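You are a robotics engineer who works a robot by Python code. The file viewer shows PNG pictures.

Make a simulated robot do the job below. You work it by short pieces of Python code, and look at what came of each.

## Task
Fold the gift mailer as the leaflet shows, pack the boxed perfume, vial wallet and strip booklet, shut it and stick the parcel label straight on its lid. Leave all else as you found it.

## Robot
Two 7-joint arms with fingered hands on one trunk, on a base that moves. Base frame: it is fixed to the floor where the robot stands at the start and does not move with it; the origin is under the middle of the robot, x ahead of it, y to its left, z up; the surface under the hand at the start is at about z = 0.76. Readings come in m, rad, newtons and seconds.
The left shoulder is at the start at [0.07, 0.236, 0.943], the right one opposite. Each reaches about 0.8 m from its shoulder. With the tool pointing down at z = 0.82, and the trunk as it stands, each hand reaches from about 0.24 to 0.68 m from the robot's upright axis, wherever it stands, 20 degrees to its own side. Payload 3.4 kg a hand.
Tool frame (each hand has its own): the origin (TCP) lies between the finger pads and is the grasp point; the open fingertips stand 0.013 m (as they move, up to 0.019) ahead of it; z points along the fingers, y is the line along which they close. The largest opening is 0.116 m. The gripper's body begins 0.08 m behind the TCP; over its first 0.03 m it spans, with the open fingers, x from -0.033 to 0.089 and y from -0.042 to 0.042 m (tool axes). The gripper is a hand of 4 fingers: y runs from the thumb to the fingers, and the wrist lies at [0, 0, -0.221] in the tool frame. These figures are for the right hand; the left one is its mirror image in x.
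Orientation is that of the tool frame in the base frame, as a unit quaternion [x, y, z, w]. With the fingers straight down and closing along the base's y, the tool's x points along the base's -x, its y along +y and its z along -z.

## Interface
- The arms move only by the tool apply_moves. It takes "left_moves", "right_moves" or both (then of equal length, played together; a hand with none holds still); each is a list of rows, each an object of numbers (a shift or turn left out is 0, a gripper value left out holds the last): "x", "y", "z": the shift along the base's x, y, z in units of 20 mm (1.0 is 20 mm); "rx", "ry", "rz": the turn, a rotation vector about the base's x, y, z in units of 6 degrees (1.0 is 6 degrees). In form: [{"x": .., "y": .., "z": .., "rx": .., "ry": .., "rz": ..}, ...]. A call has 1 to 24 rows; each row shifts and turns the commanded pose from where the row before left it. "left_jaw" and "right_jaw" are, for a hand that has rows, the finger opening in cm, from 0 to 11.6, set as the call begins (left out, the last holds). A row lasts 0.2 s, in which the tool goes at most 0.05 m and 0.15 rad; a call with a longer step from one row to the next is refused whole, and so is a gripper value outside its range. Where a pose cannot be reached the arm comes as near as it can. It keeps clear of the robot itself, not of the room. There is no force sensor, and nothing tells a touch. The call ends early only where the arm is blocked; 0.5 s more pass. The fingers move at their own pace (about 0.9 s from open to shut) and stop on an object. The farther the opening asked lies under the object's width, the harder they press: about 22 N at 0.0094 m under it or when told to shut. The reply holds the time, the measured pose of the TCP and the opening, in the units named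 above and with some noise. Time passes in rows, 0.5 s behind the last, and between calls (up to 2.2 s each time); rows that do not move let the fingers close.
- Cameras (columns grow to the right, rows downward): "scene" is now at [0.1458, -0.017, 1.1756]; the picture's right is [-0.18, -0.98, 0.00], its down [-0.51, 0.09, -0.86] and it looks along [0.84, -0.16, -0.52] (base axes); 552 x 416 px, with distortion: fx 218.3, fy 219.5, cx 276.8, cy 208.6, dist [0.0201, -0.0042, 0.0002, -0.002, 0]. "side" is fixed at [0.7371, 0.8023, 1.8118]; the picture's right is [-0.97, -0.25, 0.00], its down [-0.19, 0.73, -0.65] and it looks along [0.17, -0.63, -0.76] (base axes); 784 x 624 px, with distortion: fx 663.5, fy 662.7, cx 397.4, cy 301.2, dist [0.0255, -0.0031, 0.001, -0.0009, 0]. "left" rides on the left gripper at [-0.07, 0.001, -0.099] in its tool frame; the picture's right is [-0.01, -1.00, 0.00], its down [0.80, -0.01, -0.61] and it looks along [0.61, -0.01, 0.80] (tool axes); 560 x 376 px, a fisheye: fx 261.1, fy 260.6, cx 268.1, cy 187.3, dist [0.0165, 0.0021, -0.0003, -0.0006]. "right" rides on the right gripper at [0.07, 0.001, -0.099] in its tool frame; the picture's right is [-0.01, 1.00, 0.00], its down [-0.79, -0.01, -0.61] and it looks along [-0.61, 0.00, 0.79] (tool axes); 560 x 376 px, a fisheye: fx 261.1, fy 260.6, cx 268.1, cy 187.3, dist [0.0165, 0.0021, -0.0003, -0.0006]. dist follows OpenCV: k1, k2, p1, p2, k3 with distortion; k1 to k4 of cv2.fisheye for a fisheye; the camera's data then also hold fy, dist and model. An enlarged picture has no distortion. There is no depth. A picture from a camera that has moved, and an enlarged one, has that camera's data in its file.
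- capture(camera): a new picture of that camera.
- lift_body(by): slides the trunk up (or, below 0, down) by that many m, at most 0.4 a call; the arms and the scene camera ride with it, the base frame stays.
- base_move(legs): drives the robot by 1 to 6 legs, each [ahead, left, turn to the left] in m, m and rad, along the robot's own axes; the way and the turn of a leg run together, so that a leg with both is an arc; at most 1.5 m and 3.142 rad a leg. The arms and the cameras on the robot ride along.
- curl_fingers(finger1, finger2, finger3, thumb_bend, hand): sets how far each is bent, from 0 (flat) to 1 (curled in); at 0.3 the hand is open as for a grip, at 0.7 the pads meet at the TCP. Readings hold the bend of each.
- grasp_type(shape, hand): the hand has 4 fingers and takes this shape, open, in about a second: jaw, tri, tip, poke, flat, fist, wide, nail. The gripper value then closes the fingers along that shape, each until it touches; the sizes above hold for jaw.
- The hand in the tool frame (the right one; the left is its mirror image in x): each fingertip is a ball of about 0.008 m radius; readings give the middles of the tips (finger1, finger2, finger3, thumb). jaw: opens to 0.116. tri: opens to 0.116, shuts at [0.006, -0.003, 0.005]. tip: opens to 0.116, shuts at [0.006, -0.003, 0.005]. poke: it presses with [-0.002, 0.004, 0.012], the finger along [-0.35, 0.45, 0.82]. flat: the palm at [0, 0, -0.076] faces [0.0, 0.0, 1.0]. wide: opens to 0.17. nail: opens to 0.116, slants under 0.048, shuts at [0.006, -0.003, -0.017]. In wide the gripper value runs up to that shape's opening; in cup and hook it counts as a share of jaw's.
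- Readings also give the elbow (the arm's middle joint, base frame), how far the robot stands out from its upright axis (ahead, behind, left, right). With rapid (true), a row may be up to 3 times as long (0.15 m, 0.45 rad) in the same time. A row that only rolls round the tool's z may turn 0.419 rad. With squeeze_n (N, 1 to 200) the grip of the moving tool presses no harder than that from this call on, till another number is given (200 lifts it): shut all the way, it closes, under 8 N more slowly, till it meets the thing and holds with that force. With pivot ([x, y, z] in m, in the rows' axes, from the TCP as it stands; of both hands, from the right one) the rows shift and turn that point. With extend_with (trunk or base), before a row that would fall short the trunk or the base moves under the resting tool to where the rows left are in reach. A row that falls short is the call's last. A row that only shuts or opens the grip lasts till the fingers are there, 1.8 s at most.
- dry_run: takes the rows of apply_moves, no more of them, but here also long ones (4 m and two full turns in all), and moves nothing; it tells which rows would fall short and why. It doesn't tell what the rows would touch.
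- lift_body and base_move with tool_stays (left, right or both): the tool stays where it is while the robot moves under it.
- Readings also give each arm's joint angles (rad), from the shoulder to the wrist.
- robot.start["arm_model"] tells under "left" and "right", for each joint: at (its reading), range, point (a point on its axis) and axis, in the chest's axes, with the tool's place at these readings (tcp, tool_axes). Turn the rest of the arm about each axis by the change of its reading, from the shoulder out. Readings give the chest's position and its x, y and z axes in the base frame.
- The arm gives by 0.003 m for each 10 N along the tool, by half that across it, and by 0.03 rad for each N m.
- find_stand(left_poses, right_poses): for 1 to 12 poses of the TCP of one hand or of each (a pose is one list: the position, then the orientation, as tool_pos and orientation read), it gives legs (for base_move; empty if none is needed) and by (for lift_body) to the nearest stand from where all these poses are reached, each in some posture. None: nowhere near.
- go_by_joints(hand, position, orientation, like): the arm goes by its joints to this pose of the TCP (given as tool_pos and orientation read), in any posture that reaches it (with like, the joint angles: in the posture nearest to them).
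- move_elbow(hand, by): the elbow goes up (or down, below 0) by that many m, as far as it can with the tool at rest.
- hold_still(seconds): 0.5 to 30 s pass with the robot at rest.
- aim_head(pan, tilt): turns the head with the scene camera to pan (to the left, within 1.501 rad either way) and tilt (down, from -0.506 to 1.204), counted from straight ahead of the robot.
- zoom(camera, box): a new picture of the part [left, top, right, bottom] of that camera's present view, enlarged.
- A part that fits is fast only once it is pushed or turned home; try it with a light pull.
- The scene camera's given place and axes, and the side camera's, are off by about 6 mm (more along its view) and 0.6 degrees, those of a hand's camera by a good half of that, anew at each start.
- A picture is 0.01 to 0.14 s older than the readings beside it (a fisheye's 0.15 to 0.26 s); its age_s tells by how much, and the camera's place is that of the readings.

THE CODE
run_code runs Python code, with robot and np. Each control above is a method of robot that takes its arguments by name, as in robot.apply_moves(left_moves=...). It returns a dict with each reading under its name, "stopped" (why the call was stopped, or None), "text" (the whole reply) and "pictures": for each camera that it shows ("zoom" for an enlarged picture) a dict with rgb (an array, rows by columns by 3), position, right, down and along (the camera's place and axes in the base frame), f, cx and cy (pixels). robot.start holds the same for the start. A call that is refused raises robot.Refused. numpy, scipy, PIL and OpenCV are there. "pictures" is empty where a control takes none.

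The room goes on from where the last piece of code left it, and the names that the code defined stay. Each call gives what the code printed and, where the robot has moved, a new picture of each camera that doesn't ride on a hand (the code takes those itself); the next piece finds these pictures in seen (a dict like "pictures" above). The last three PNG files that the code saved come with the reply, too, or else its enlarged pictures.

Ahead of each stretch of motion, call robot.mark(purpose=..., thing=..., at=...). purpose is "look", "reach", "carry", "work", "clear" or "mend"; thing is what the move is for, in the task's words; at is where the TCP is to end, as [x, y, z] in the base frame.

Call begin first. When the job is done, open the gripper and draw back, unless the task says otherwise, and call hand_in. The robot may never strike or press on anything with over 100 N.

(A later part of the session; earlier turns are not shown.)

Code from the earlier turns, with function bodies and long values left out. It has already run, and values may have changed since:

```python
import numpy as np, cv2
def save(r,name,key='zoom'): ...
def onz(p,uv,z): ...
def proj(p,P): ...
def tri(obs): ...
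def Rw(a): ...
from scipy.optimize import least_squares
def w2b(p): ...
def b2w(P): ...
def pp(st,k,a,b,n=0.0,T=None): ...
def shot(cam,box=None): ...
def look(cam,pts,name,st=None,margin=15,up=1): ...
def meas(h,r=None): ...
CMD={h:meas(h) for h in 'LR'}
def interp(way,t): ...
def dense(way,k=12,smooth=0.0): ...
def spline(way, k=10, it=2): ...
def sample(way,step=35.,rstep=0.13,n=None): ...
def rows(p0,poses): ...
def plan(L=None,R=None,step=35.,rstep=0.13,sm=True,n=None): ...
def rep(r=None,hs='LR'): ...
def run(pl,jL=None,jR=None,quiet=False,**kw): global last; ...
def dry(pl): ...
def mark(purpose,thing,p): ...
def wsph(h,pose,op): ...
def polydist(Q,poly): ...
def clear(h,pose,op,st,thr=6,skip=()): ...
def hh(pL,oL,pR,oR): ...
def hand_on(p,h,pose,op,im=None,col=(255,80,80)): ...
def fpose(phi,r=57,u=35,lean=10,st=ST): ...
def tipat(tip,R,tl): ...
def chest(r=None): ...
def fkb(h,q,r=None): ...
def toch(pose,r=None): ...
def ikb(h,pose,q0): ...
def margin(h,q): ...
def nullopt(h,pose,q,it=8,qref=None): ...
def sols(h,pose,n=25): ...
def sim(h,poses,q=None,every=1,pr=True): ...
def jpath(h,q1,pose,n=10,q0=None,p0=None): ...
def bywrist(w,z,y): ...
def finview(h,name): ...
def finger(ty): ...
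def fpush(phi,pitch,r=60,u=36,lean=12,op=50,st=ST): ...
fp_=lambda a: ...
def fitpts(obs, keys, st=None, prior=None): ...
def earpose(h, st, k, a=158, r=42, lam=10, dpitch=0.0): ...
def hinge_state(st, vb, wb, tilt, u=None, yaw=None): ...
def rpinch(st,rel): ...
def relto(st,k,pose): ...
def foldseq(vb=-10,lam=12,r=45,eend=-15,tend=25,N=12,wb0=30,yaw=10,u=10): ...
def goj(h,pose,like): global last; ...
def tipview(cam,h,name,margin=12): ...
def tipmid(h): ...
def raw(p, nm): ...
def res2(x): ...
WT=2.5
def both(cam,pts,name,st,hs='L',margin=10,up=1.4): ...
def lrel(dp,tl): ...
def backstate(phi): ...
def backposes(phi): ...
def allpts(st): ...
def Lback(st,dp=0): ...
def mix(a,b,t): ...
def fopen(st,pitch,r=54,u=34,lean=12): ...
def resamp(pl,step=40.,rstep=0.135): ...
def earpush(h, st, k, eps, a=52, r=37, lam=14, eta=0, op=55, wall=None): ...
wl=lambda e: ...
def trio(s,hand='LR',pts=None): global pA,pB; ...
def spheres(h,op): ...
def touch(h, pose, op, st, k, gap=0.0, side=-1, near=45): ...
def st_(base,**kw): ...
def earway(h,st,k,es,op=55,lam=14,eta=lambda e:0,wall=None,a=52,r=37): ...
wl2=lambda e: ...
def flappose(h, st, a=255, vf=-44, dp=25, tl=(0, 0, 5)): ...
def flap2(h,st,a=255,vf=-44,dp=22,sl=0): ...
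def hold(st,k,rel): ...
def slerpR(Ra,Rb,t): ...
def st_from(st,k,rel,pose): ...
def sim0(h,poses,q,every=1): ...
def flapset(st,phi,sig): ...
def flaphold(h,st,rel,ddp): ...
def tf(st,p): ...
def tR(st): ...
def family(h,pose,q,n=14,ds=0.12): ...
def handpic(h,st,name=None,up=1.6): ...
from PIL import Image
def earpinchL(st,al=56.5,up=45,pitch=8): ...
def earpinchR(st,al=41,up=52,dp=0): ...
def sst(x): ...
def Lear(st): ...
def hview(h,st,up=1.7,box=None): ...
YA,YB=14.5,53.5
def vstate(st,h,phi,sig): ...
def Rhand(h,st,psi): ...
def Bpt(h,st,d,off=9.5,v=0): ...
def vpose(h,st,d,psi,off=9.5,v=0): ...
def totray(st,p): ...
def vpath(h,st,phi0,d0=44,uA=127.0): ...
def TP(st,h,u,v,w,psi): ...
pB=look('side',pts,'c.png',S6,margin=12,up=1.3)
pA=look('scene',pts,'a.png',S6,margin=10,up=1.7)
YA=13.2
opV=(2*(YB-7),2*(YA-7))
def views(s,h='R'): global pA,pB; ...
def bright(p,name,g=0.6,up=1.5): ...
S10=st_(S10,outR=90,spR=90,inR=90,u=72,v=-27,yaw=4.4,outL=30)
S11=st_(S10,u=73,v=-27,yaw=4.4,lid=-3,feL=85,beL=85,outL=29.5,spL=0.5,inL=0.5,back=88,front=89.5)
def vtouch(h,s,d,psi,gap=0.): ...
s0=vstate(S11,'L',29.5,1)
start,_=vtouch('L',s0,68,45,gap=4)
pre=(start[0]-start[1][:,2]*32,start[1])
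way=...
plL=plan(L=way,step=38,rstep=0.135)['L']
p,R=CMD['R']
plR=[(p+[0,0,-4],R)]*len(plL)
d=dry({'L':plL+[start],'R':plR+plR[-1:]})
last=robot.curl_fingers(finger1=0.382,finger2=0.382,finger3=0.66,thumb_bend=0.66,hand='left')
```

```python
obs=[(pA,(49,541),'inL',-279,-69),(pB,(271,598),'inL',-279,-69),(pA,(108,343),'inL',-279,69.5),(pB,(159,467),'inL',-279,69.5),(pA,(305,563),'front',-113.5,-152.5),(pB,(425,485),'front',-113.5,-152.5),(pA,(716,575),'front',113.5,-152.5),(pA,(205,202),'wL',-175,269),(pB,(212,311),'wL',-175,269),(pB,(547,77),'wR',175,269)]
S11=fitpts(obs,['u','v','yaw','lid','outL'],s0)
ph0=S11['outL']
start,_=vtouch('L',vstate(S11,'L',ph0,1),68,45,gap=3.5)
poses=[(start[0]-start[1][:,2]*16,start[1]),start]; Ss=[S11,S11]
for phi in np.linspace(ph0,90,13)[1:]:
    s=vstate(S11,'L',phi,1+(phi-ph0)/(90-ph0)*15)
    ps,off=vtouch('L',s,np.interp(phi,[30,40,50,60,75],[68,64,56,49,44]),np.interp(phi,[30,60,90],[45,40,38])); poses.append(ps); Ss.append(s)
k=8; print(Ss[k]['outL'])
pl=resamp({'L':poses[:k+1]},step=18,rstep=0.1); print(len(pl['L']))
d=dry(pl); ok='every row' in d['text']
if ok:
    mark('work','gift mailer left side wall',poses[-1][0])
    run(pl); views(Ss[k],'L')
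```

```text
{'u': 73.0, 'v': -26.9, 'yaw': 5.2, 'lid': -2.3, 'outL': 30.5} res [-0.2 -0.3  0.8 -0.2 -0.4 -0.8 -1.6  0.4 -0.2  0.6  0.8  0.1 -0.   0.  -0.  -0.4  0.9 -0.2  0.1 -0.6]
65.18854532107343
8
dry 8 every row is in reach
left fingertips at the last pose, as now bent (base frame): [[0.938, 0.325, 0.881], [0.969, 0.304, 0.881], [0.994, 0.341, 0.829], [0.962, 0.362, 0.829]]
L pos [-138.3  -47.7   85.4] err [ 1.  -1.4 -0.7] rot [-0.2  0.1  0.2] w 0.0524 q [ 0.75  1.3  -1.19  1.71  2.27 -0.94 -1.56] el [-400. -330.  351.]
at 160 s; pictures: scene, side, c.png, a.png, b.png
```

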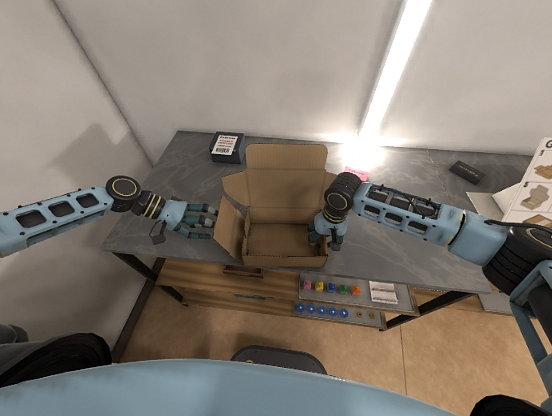

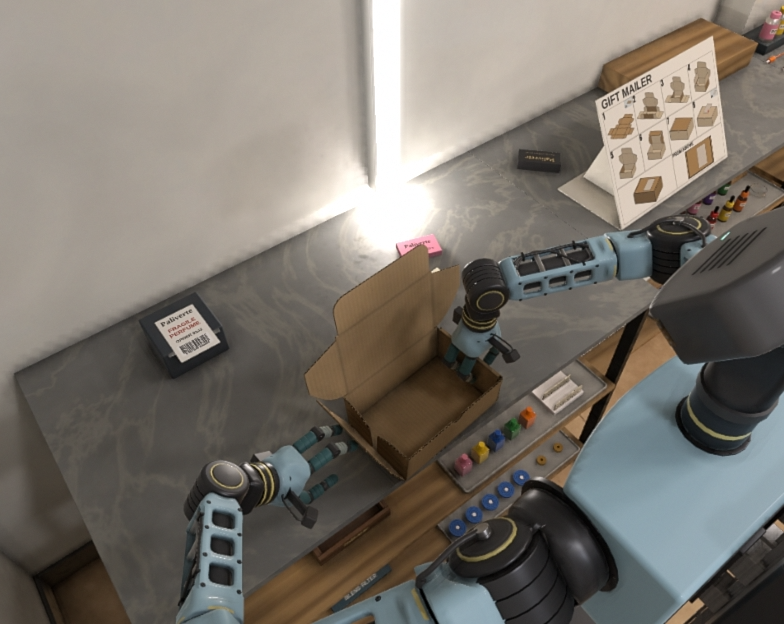

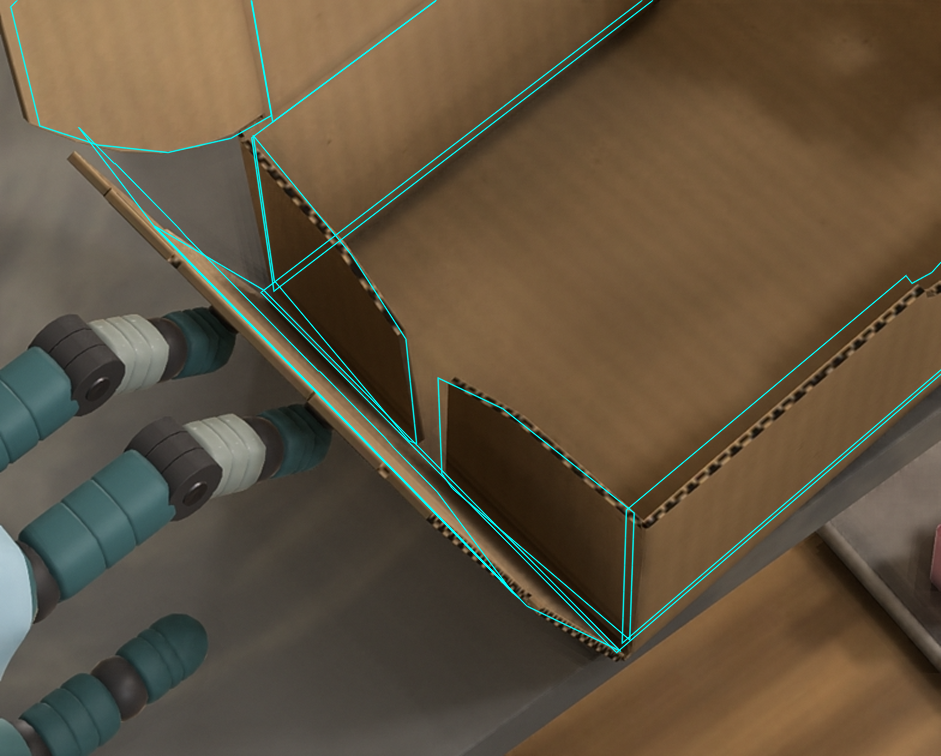

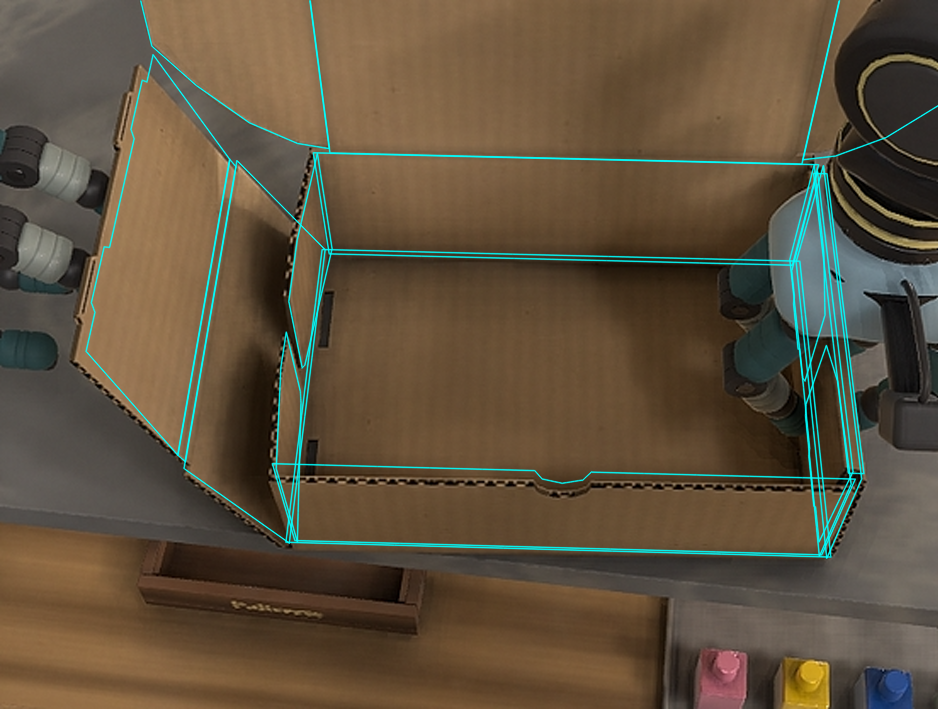

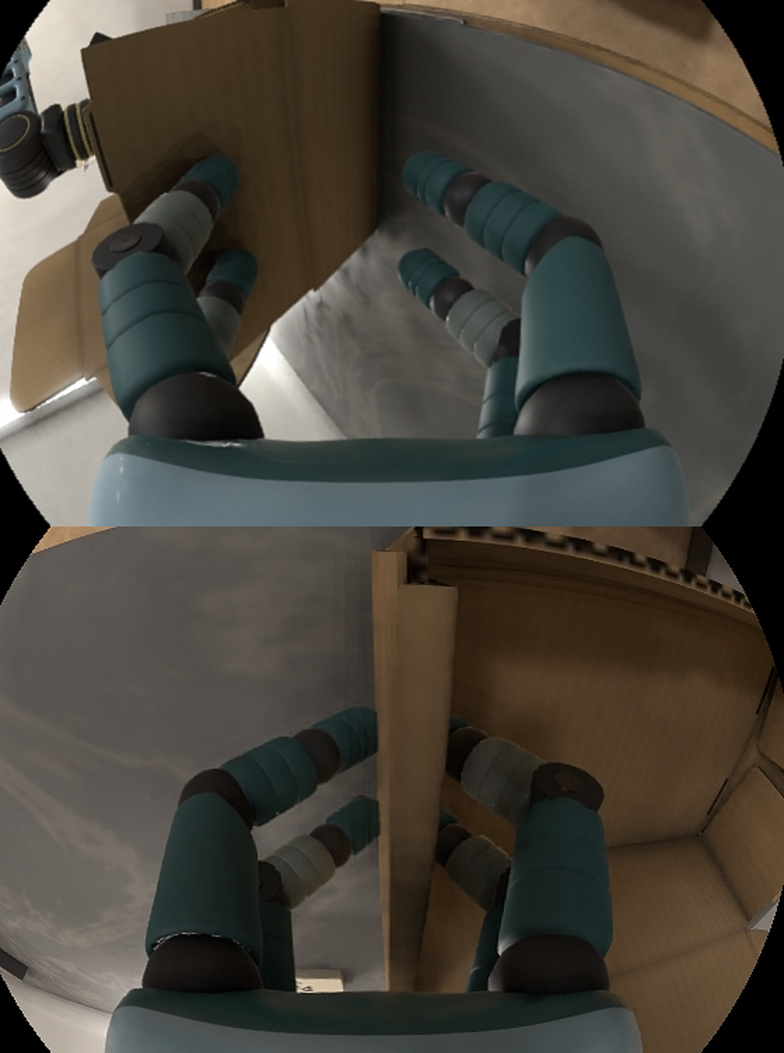

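```python
S12=st_(S11,feL=90,beL=90,u=73.5,v=-27.5)
VP=vpath('L',S12,40,uA=127.0)
seq=[(s,p) for s,p in VP[11:] if 2*s['spL']>22]
pl=resamp({'L':poses[k+1:]+[p for s,p in seq]},step=15,rstep=0.1); print(len(pl['L']))
print(hh(pl['L'][-1],opV,CMD['R'],9))
d=dry(pl); ok='every row' in d['text']
if ok:
    run(pl); S13=seq[-1][0]; print(last['left_fingertips']); views(S13,'L')
```

```text
16
(121.5, 'fing', 'fing')
dry 16 every row is in reach
left fingertips at the last pose, as now bent (base frame): [[0.874, 0.229, 0.8], [0.905, 0.208, 0.8], [0.943, 0.265, 0.799], [0.911, 0.286, 0.799]]
L pos [-39.5 -38.   49.2] err [ 0.4 -0.2  1.8] rot [-0.1 -0.2  0. ] w 0.0547 q [ 1.19  0.73 -1.57  1.8   1.25 -1.36 -0.38] el [-301. -200.  334.]
[[-0.0181, 0.056, 0.003], [0.0193, 0.057, 0.0042], [0.0192, -0.0134, 0.0041], [-0.0181, -0.014, 0.0041]]
at 164 s; pictures: scene, side, c.png, a.png, b.png
```

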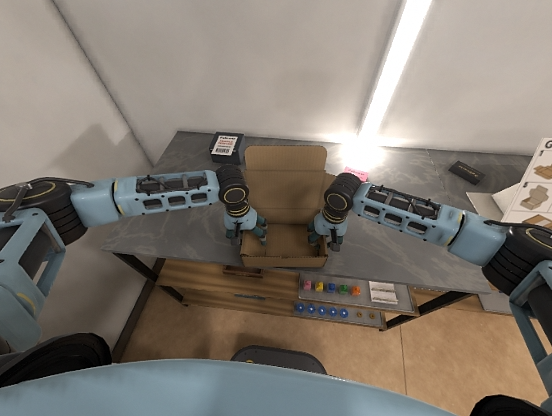

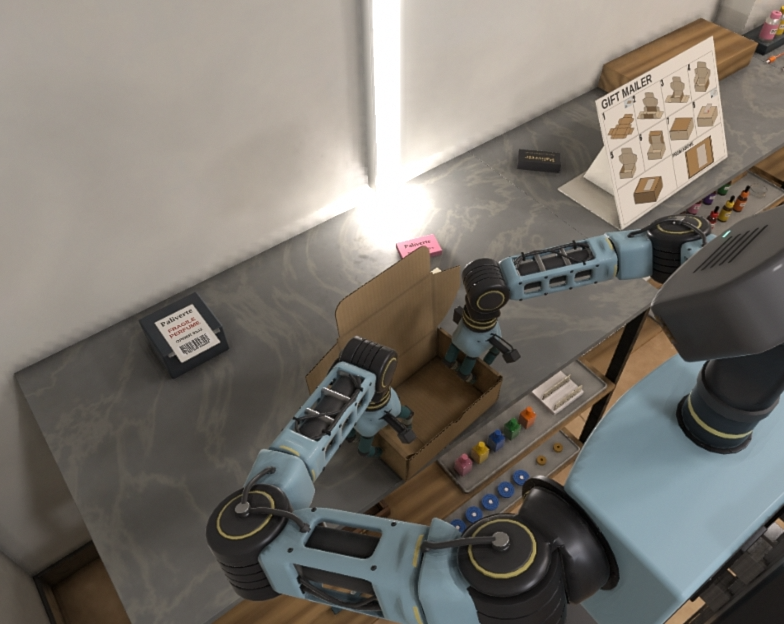

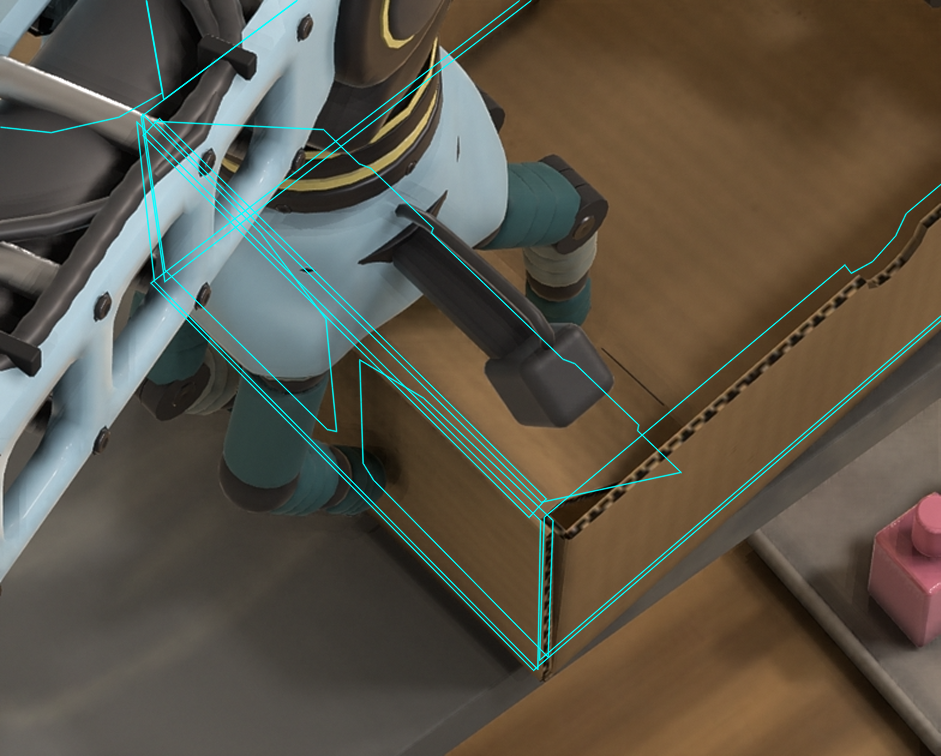

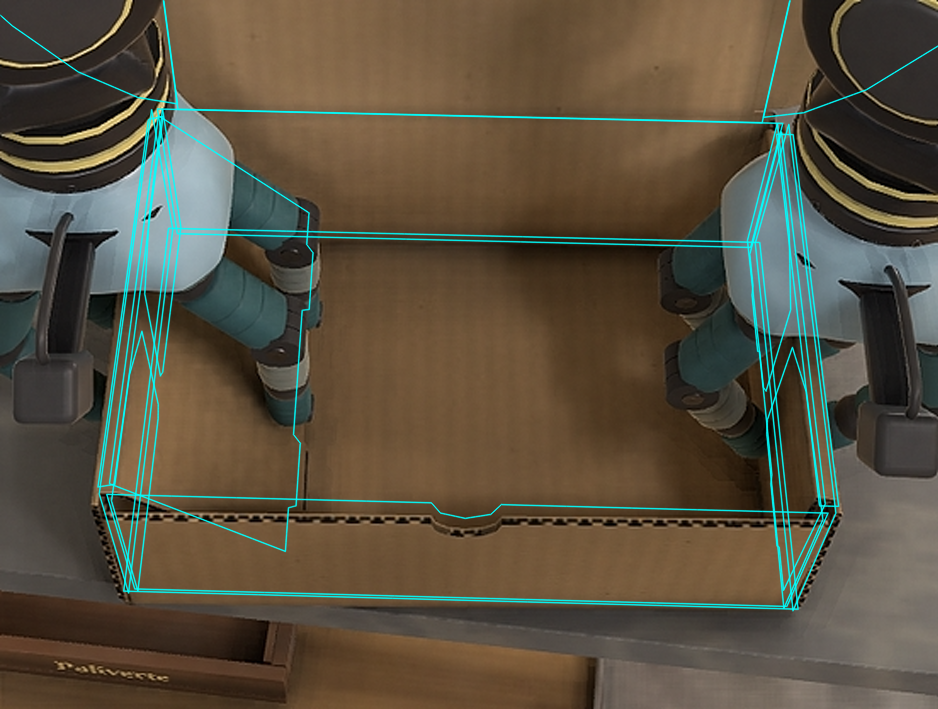

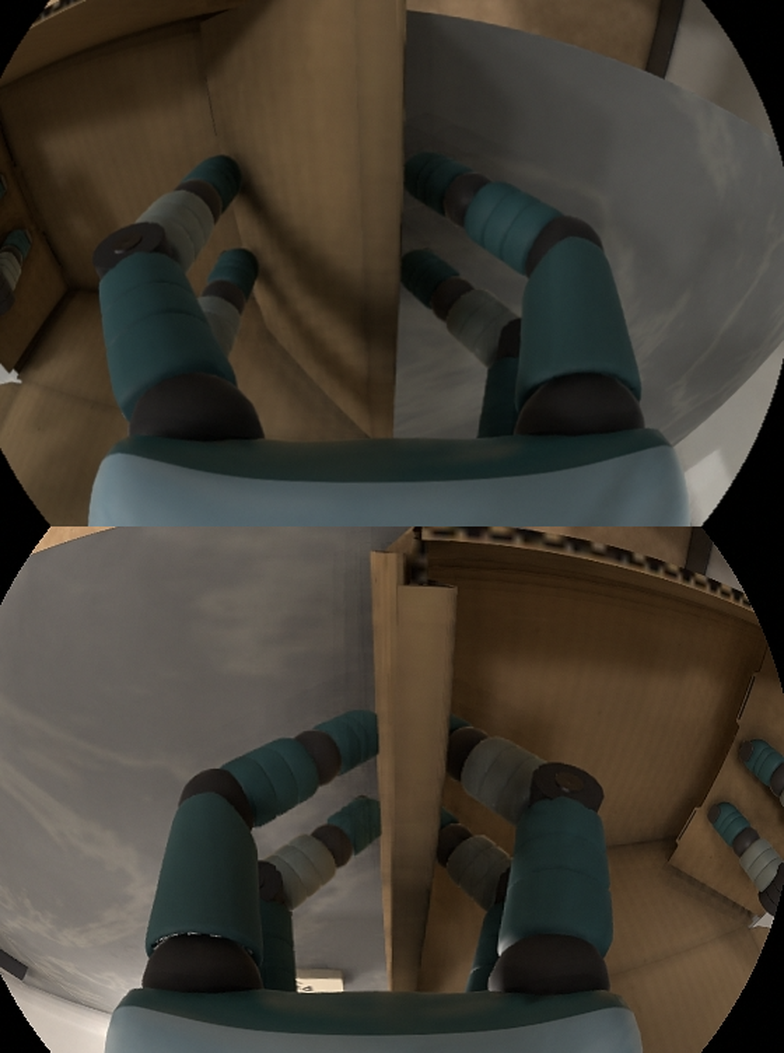

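```python
p,R=CMD['L']
run({'L':[(p+[-0.7,0,-4],R),(p+[-1.4,0,-8],R),(p+[-2,0,-11],R),(p+[-2,0,-11],R),(p+[-2,0,-11],R)]},jL=0); print(last['left_bend'],last['left_fingertips'],last['right_fingertips'])
S14=vstate(S13,'L',90,180); views(S14,'L')
```

```text
L pos [-48.3 -37.3  38.8] err [-6.3  0.5  2.4] rot [-0.   0.3  0. ] w 0.0048 q [ 1.18  0.74 -1.58  1.78  1.23 -1.34 -0.39] el [-303. -203.  335.]
[0.59, 0.6, 0.76, 0.7] [[-0.0194, 0.0242, 0.0047], [0.0188, 0.0238, 0.0031], [0.0194, 0.0048, 0.0012], [-0.0202, 0.0052, 0.0004]] [[0.0183, 0.0136, 0.0014], [-0.019, 0.0152, 0.0028], [-0.019, -0.0036, 0.0023], [0.0164, -0.0051, 0.0007]]
at 166 s; pictures: scene, side, c.png, a.png, b.png
```

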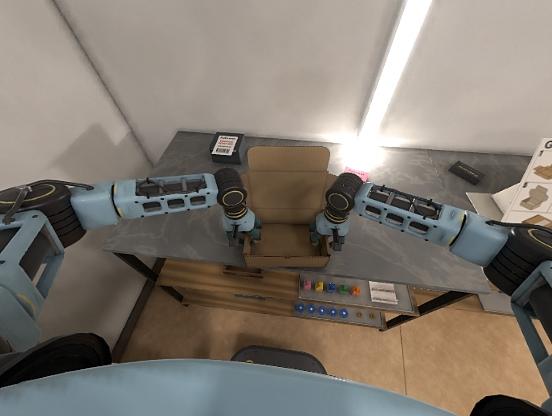

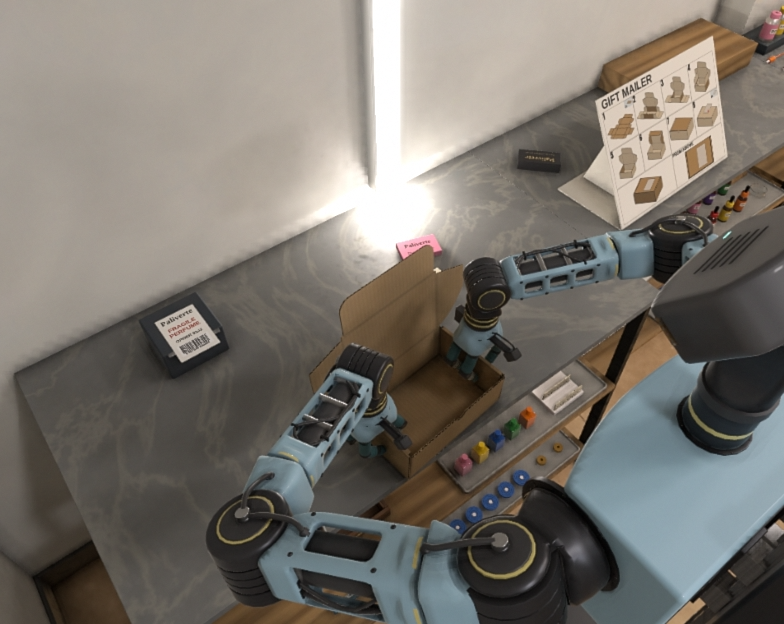

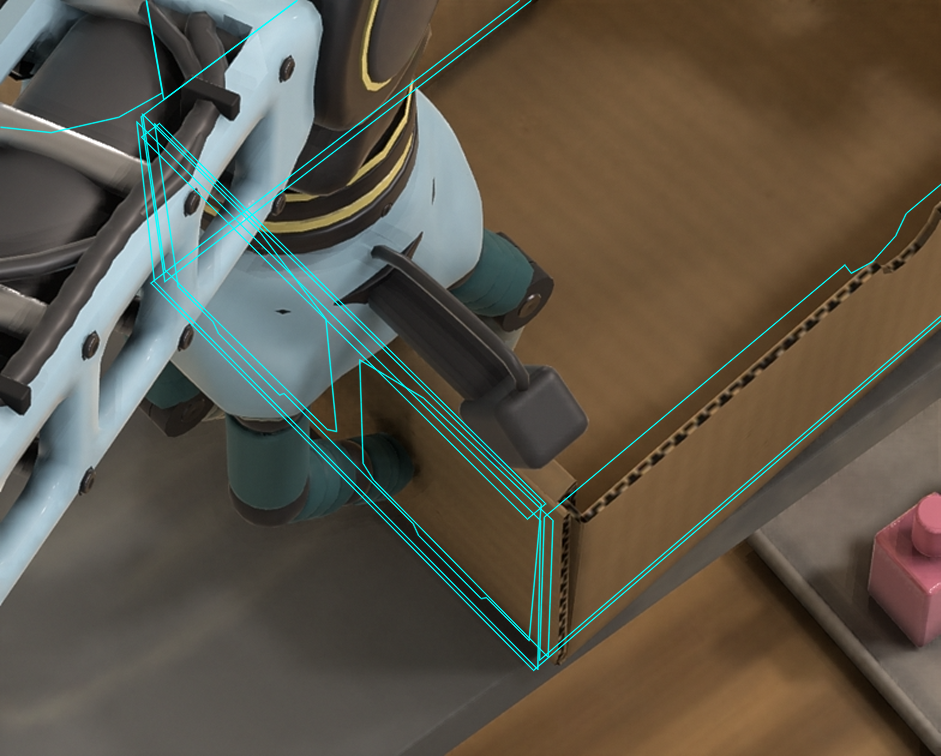

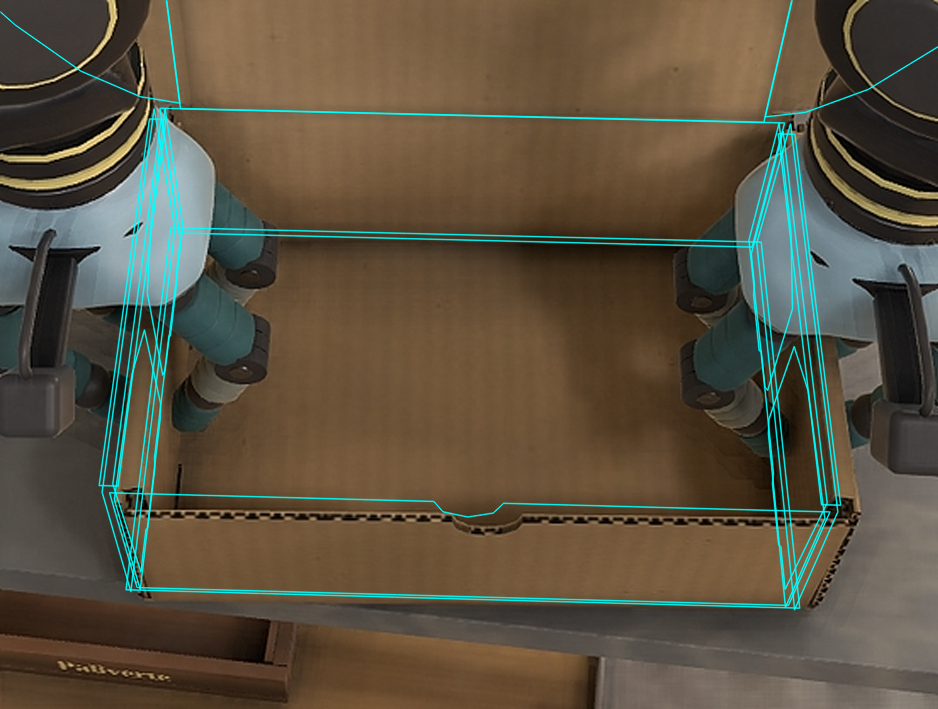

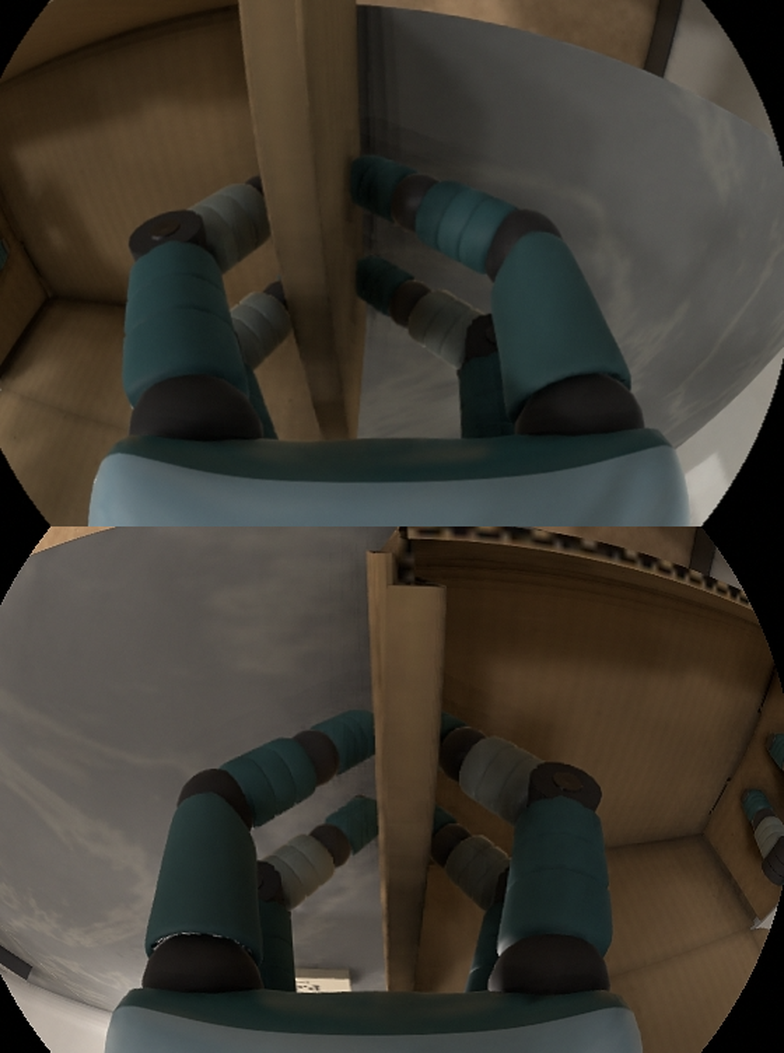

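```python
pts=[pp(S14,'base',-110,-60),pp(S14,'base',-110,60),pp(S14,'base',-85,-60),pp(S14,'base',-85,60),pp(S14,'outL',-150,0)]
bright(shot('right',[440,100,560,300]),'c.png',up=1.3)
qS=shot('side',[480,10,784,330]); Image.fromarray(qS['rgb']).resize((1176,936),Image.LANCZOS).save('a.png')
qC=shot('scene',[400,110,552,330]); Image.fromarray(qC['rgb']).resize((1104,832),Image.LANCZOS).save('b.png'); print(qS['rgb'].shape,qC['rgb'].shape)
```

```text
(630, 784, 3) (417, 552, 3)
at 166 s; pictures: c.png, a.png, b.png
```

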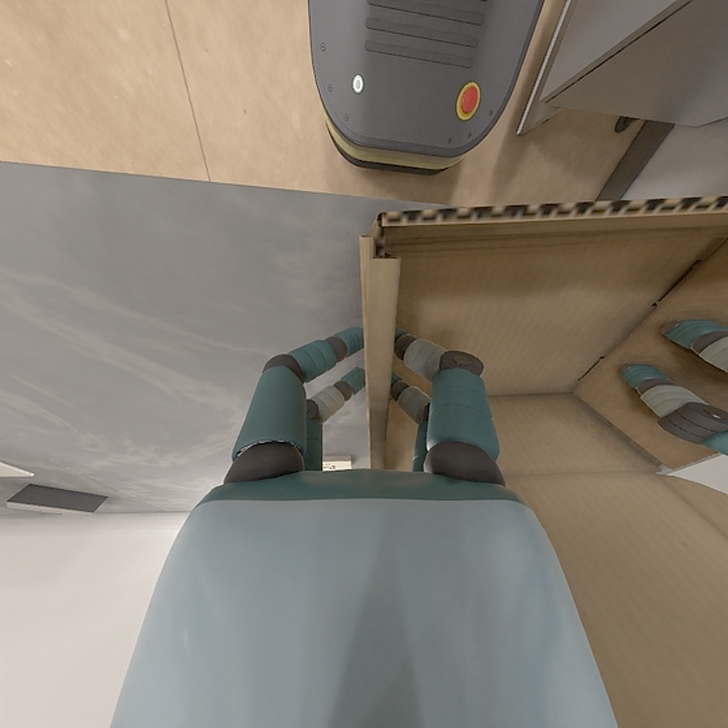

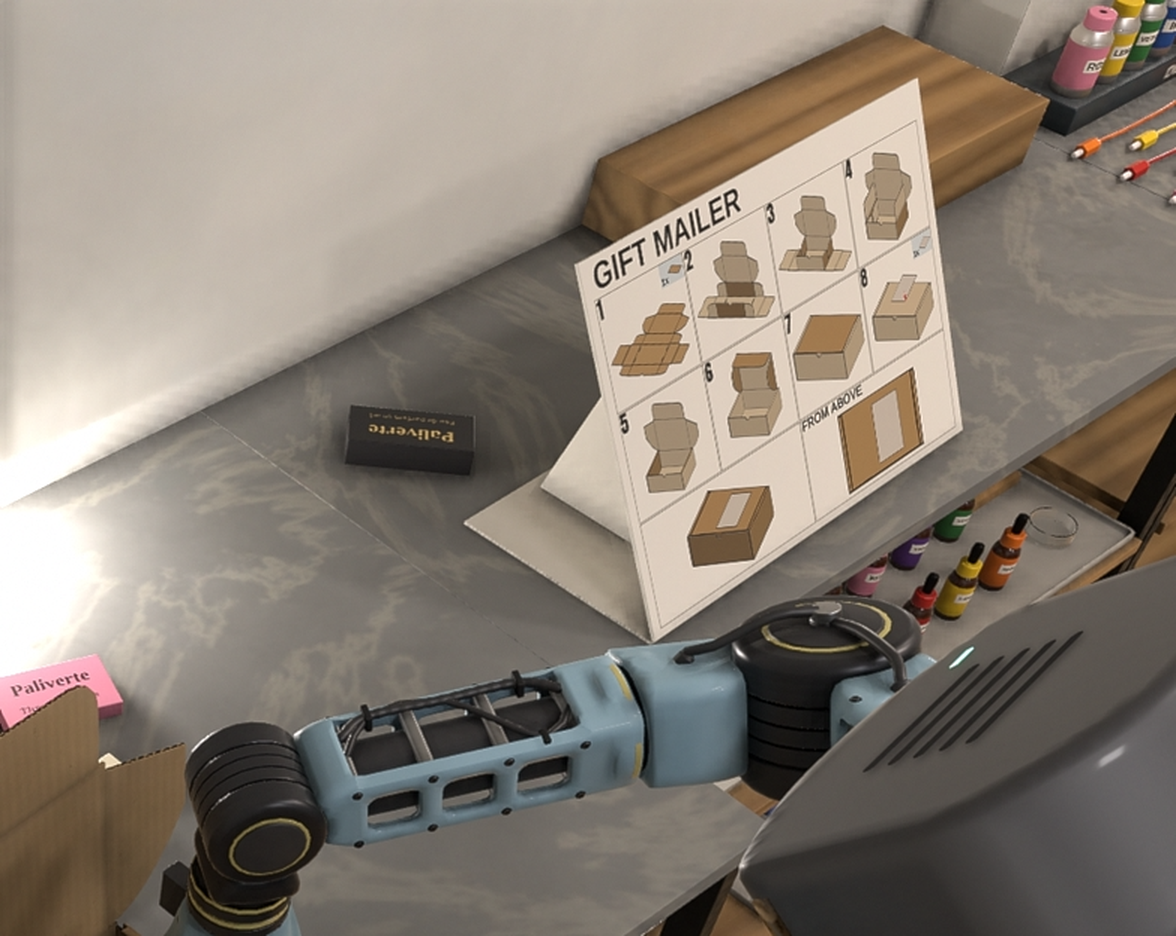

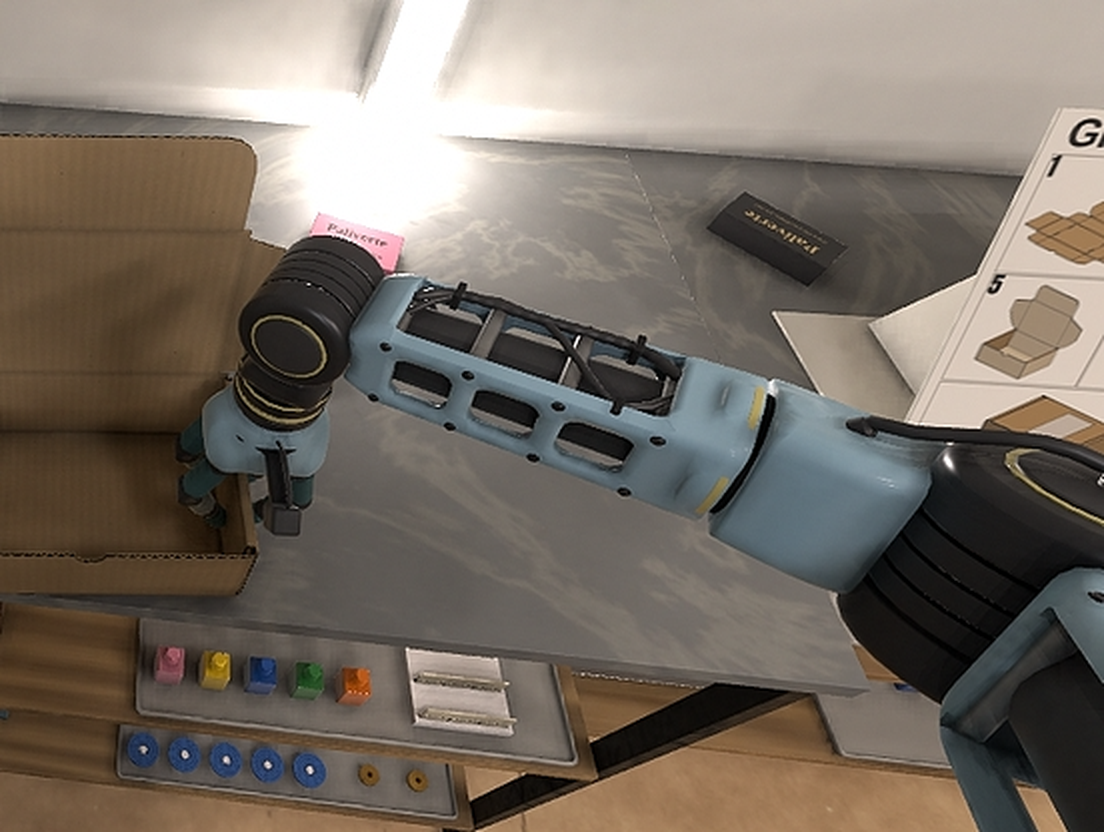

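```python
def T2(a,b,sa=1.5,sb=2.0):
    o=tri([(qS,((a[0]+.5)/sa-.5,(a[1]+.5)*630/936-.5)),(qC,((b[0]+.5)/sb-.5,(b[1]+.5)*417/832-.5))])
    return o
for nm,a,b in [('perf top back-left',(350,406),(745,192)),('perf top back-right',(475,417),(847,241)),('perf bottom front-left',(345,462),(708,227)),('perf bottom front-right',(471,475),(810,286)),('leaflet top-left',(576,264),(1060,107)),('leaflet base back-left',(464,524),(773,311)),('table seam back',(203,410),(626,153)),('leaflet strut',(541,486),(869,324))]:
    o=T2(a,b); P=o[0] if isinstance(o,tuple) else o; print(nm,b2w(P).round(),o[1:] if isinstance(o,tuple) else '')
def S_on(a,w=2.5): return b2w(onz(qS,((a[0]+.5)/1.5-.5,(a[1]+.5)*630/936-.5),0.756+w/1000))[0].round()
def C_on(b,w=2.5): return b2w(onz(qC,((b[0]+.5)/2-.5,(b[1]+.5)*417/832-.5),0.756+w/1000))[0].round()
for nm,a in [('leaf front-left',(652,641)),('leaf front-right',(961,428)),('table2 front edge',(1176,368)),('table2 front edge',(850,578)),('seam',(545,660)),('wood block FL',(612,240)),('perf bFL',(345,462)),('perf bFR',(471,475))]: print(nm,S_on(a))
for nm,b in [('table1 FR corner',(868,690)),('table1 right edge',(838,612)),('perf bFL',(708,227)),('perf bFR',(810,286)),('front edge',(300,617))]: print(nm,C_on(b))
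```

```text
perf top back-left [740. 418.  26.] ([0.0006, 0.0006],)
perf top back-right [779. 316.  57.] ([0.0, 0.0],)
perf bottom front-left [704. 382.   5.] ([0.0004, 0.0004],)
perf bottom front-right [775. 304.   6.] ([0.0002, 0.0002],)
leaflet top-left [727. 223. 269.] ([0.0001, 0.0001],)
leaflet base back-left [719. 259.  11.] ([0.0009, 0.0009],)
table seam back [673. 528. -14.] ([0.0011, 0.0011],)
leaflet strut [810. 257.   7.] ([0.0001, 0.0001],)
leaf front-left [739.  76.   2.]
leaf front-right [1165.   94.    2.]
table2 front edge [1395.   31.    2.]
table2 front edge [924.  29.   2.]
seam [657. 112.   2.]
wood block FL [1154.  479.    2.]
perf bFL [706. 384.   2.]
perf bFR [778. 306.   2.]
table1 FR corner [ 653. -107.    2.]
table1 right edge [657. -48.   2.]
perf bFL [707. 385.   2.]
perf bFR [779. 308.   2.]
front edge [ 249. -101.    2.]
at 166 s; pictures: none, as the robot has not moved
```

```python
pts=[np.array([759,361,20])+d for d in ([60,60,0],[-60,-60,0],[60,-60,0],[-60,60,0])]
qS=look('side',pts,None,None,margin=2); bright(qS,'a.png',g=0.5,up=1.3)
qC=look('scene',pts,None,None,margin=2); bright(qC,'b.png',g=0.5,up=1.8)
```

```text
at 166 s; pictures: a.png, b.png
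```

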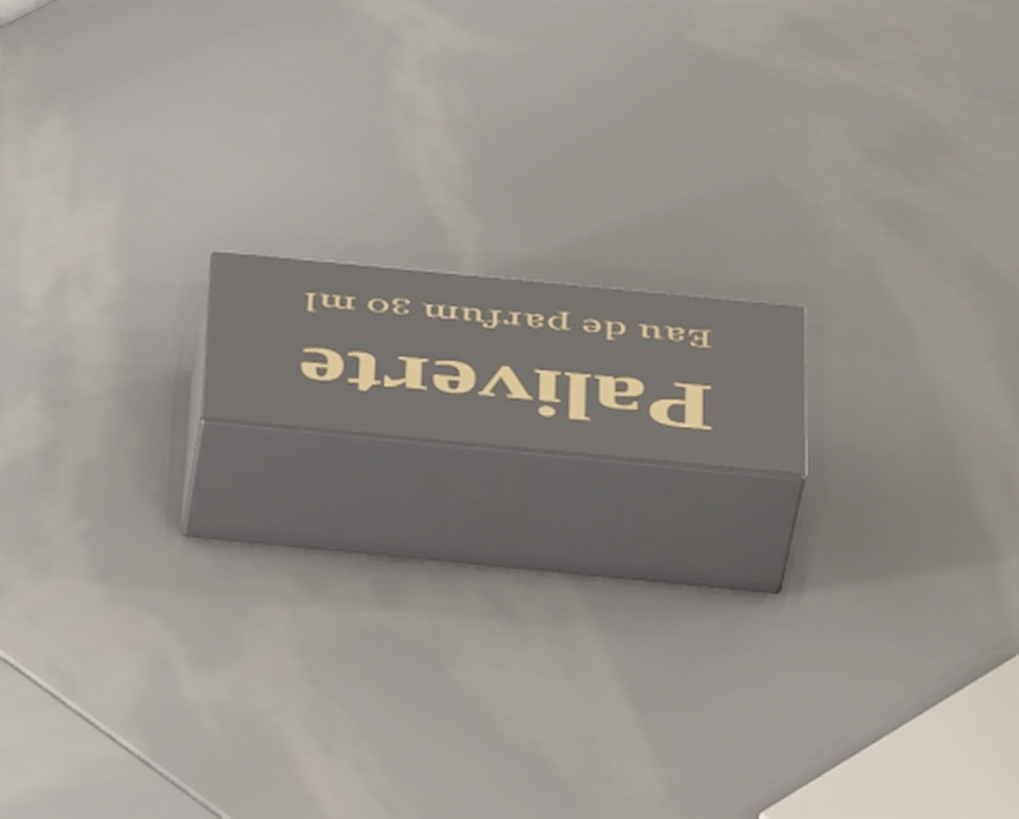

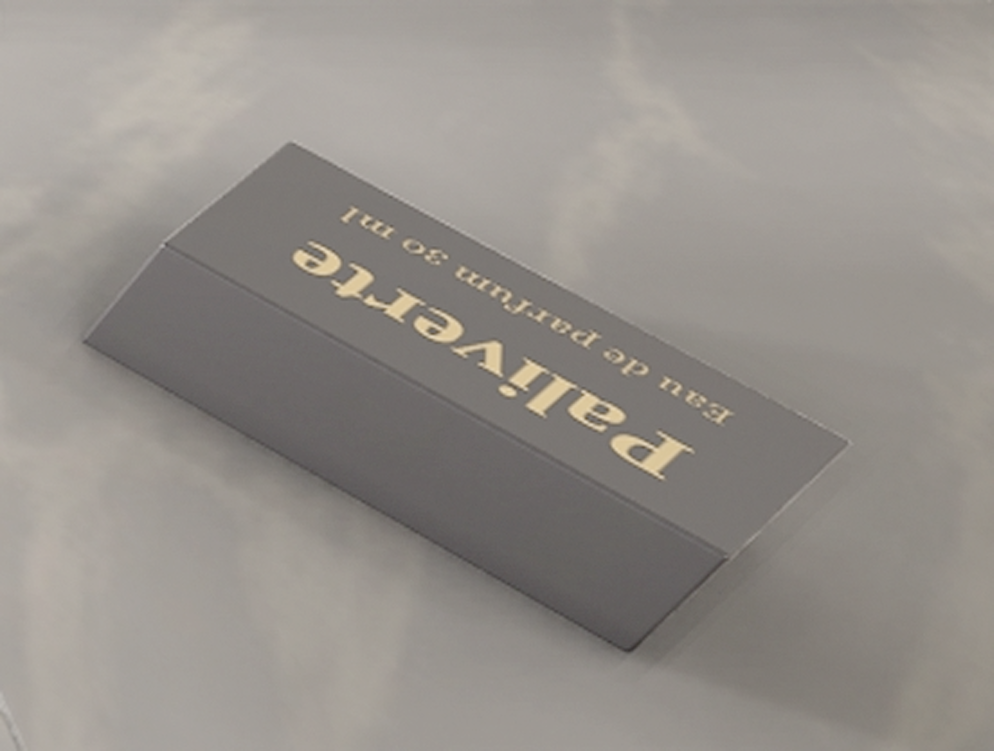

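```python
def cub(x,sx,sy,sz): return np.array([x[0],x[1],WT])+Rw(x[2])@np.array([sx*x[3]/2,sy*x[4]/2,sz*x[5]])
def fitcub(obs,x0,fix=False):
    x0=np.array(x0,float)
    def f(x):
        o=[]
        for p,up,uv,s in obs:
            Q=w2b(cub(x,*s)); o+=list((proj(p,Q)[0]-((np.array(uv)+.5)/up-.5))*((Q-p['position'])@p['along'])/p['f']*1000)
        return np.r_[o,(x-x0)*np.array([0.001]*3+[3 if fix else 0.001]*3)]
    so=least_squares(f,x0); print(so.x.round(1),so.fun[:-6].round(1)); return so.x
oS=[(qS,1.3,(211,252),(-1,1,1)),(qS,1.3,(805,307),(1,1,1)),(qS,1.3,(806,475),(1,-1,1)),(qS,1.3,(201,421),(-1,-1,1)),(qS,1.3,(183,535),(-1,-1,0)),(qS,1.3,(781,594),(1,-1,0))]
oC=[(qC,1.8,(290,140),(-1,1,1)),(qC,1.8,(852,440),(1,1,1)),(qC,1.8,(728,558),(1,-1,1)),(qC,1.8,(162,244),(-1,-1,1)),(qC,1.8,(83,342),(-1,-1,0)),(qC,1.8,(629,654),(1,-1,0))]
PERF=fitcub(oS+oC,[759,361,-47,105,45,38]); fitcub(oS,PERF); fitcub(oC,PERF)
r=robot.zoom(camera='scene',box=[215,290,335,400]); save(r,'a.png')
print(robot.start.keys() if hasattr(robot.start,'keys') else '')
print(robot.start.get('stands out'))
```

```text
[758.  361.7 -46.  104.8  49.7  25.1] [ 0.4 -0.1  0.2 -0.2  0.3  0.5  0.5  0.   0.2  0.2  0.1 -0.2 -0.2 -0.  -0.2  0.1  0.  -0.2 -0.1 -0.1 -0.5 -0.5 -0.1 -0.6]
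[757.6 361.7 -46.  105.   49.1  25.4] [ 0.   0.1  0.  -0.   0.1  0.3  0.1 -0.2 -0.2  0.2 -0.2 -0.2]
[758.1 361.3 -46.  104.6  50.1  25.2] [ 0.2  0.1  0.   0.1  0.1 -0.   0.1  0.2 -0.4 -0.1 -0.  -0.3]
dict_keys(['stopped', 'text', 'clock', 'left_tool_pos', 'left_orientation', 'left_width', 'left_shape', 'left_bend', 'left_fingertips', 'left_joint angles', 'left_elbow', 'right_tool_pos', 'right_orientation', 'right_width', 'right_shape', 'right_bend', 'right_fingertips', 'right_joint angles', 'right_elbow', 'trunk travel left (down, up)', 'robot x, y, heading', 'stands out', 'chest position', 'chest axes', 'head pan, tilt', 'pictures', 'arm_model'])
[0.512, 0.263, 0.552, 0.505]
at 166 s; pictures: a.png
```

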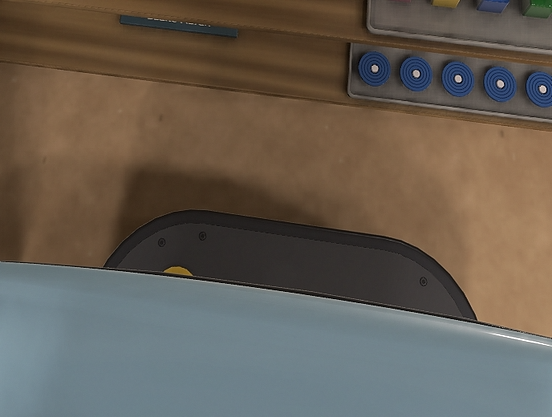

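```python
pts=[np.array([-195,380,35])+d for d in ([75,90,35],[-75,-90,-35],[75,-90,-35],[-75,90,35],[75,-90,35])]
qS=look('side',pts,None,None,margin=3); bright(qS,'a.png',g=0.6,up=1.3)
qC=look('scene',pts,None,None,margin=2); bright(qC,'b.png',g=0.6,up=1.8)
```

```text
at 166 s; pictures: a.png, b.png
```

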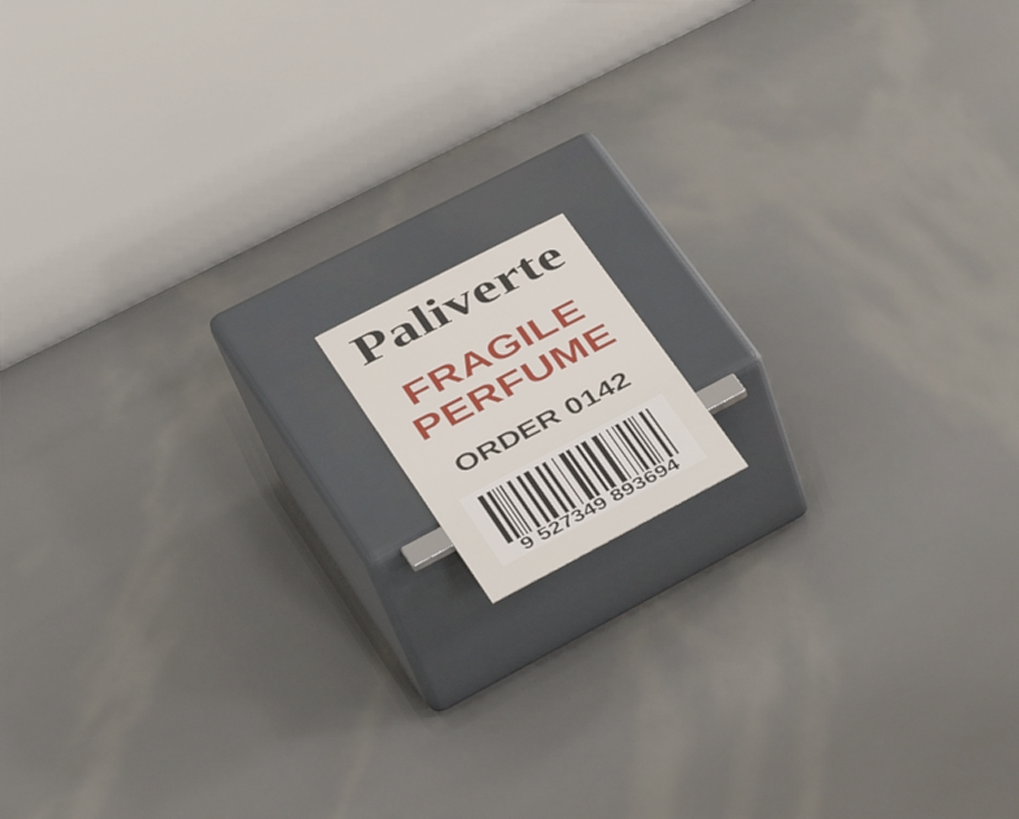

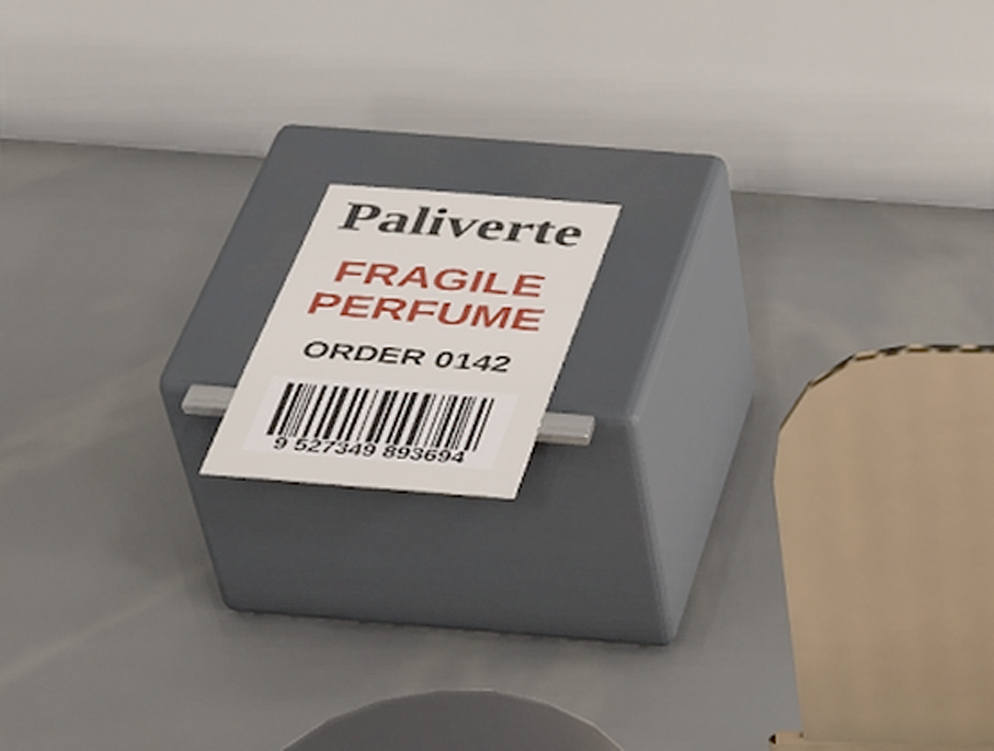

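```python
def T3(a,b,ua=1.3,ub=1.8):
    x,e=tri([(qS,(np.array(a)+.5)/ua-.5),(qC,(np.array(b)+.5)/ub-.5)]); return b2w(x),e
LC={}
for nm,a,b in [('BL',(315,337),(329,184)),('BR',(563,213),(622,205)),('FR',(748,466),(515,499)),('FL',(494,603),(199,474)),('bar L',(415,570),(181,412)),('bar R',(747,392),(589,445)),('disp FL bot',(432,712),(227,609)),('disp FR bot',(806,512),(672,645))]:
    x,e=T3(a,b); LC[nm]=x; print(nm,x.round(1),e)
for nm,a in [('BL',(315,337)),('BR',(563,213)),('FR',(748,466)),('FL',(494,603))]: print(nm,[b2w(onz(qS,(np.array(a)+.5)/1.3-.5,0.756+w/1000))[0].round(1) for w in (85,)])
```

```text
BL [-237.4  394.8   77.8] [0.0003, 0.0003]
BR [-160.8  395.5   77.3] [0.0001, 0.0001]
FR [-160.7  281.1   75.9] [0.0001, 0.0001]
FL [-237.1  279.8   77. ] [0.0002, 0.0002]
bar L [-249.3  304.1   75.3] [0.0004, 0.0004]
bar R [-148.6  305.8   74. ] [0.0006, 0.0006]
disp FL bot [-259.   316.5    1.1] [0.0003, 0.0003]
disp FR bot [-140.3  316.2    1.2] [0.0002, 0.0002]
BL [array([-238.1,  388.5,   85. ])]
BR [array([-162.2,  388.5,   85. ])]
FR [array([-162.4,  273.9,   85. ])]
FL [array([-237.9,  273.6,   85. ])]
at 166 s; pictures: none, as the robot has not moved
```

```python
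obs=[(pA,(130,514),'front',-113.5,-152.5),(pA,(850,521),'front',113.5,-152.5),(pA,(148,598),'base',-117,-75.5,-1.5),(pA,(815,607),'base',117,-75.5,-1.5),(pB,(582,518),'front',-113.5,-152.5),(pB,(560,663),'base',-117,-75.5,-1.5)]
S15=fitpts(obs,['u','v','yaw','front'],S14)
print({h:(meas(h)[0]-CMD[h][0]).round(1) for h in 'LR'})
```

```text
{'u': 79.1, 'v': -27.1, 'yaw': 6.2, 'front': 87.1} res [-0.5 -0.4  0.8 -0.  -0.9  0.2  0.6 -0.2  0.4 -0.  -0.5  0.2]
{'L': array([-6.3,  0.5,  2.4]), 'R': array([ 4.7,  0.9, -0.9])}
at 166 s; pictures: none, as the robot has not moved
```

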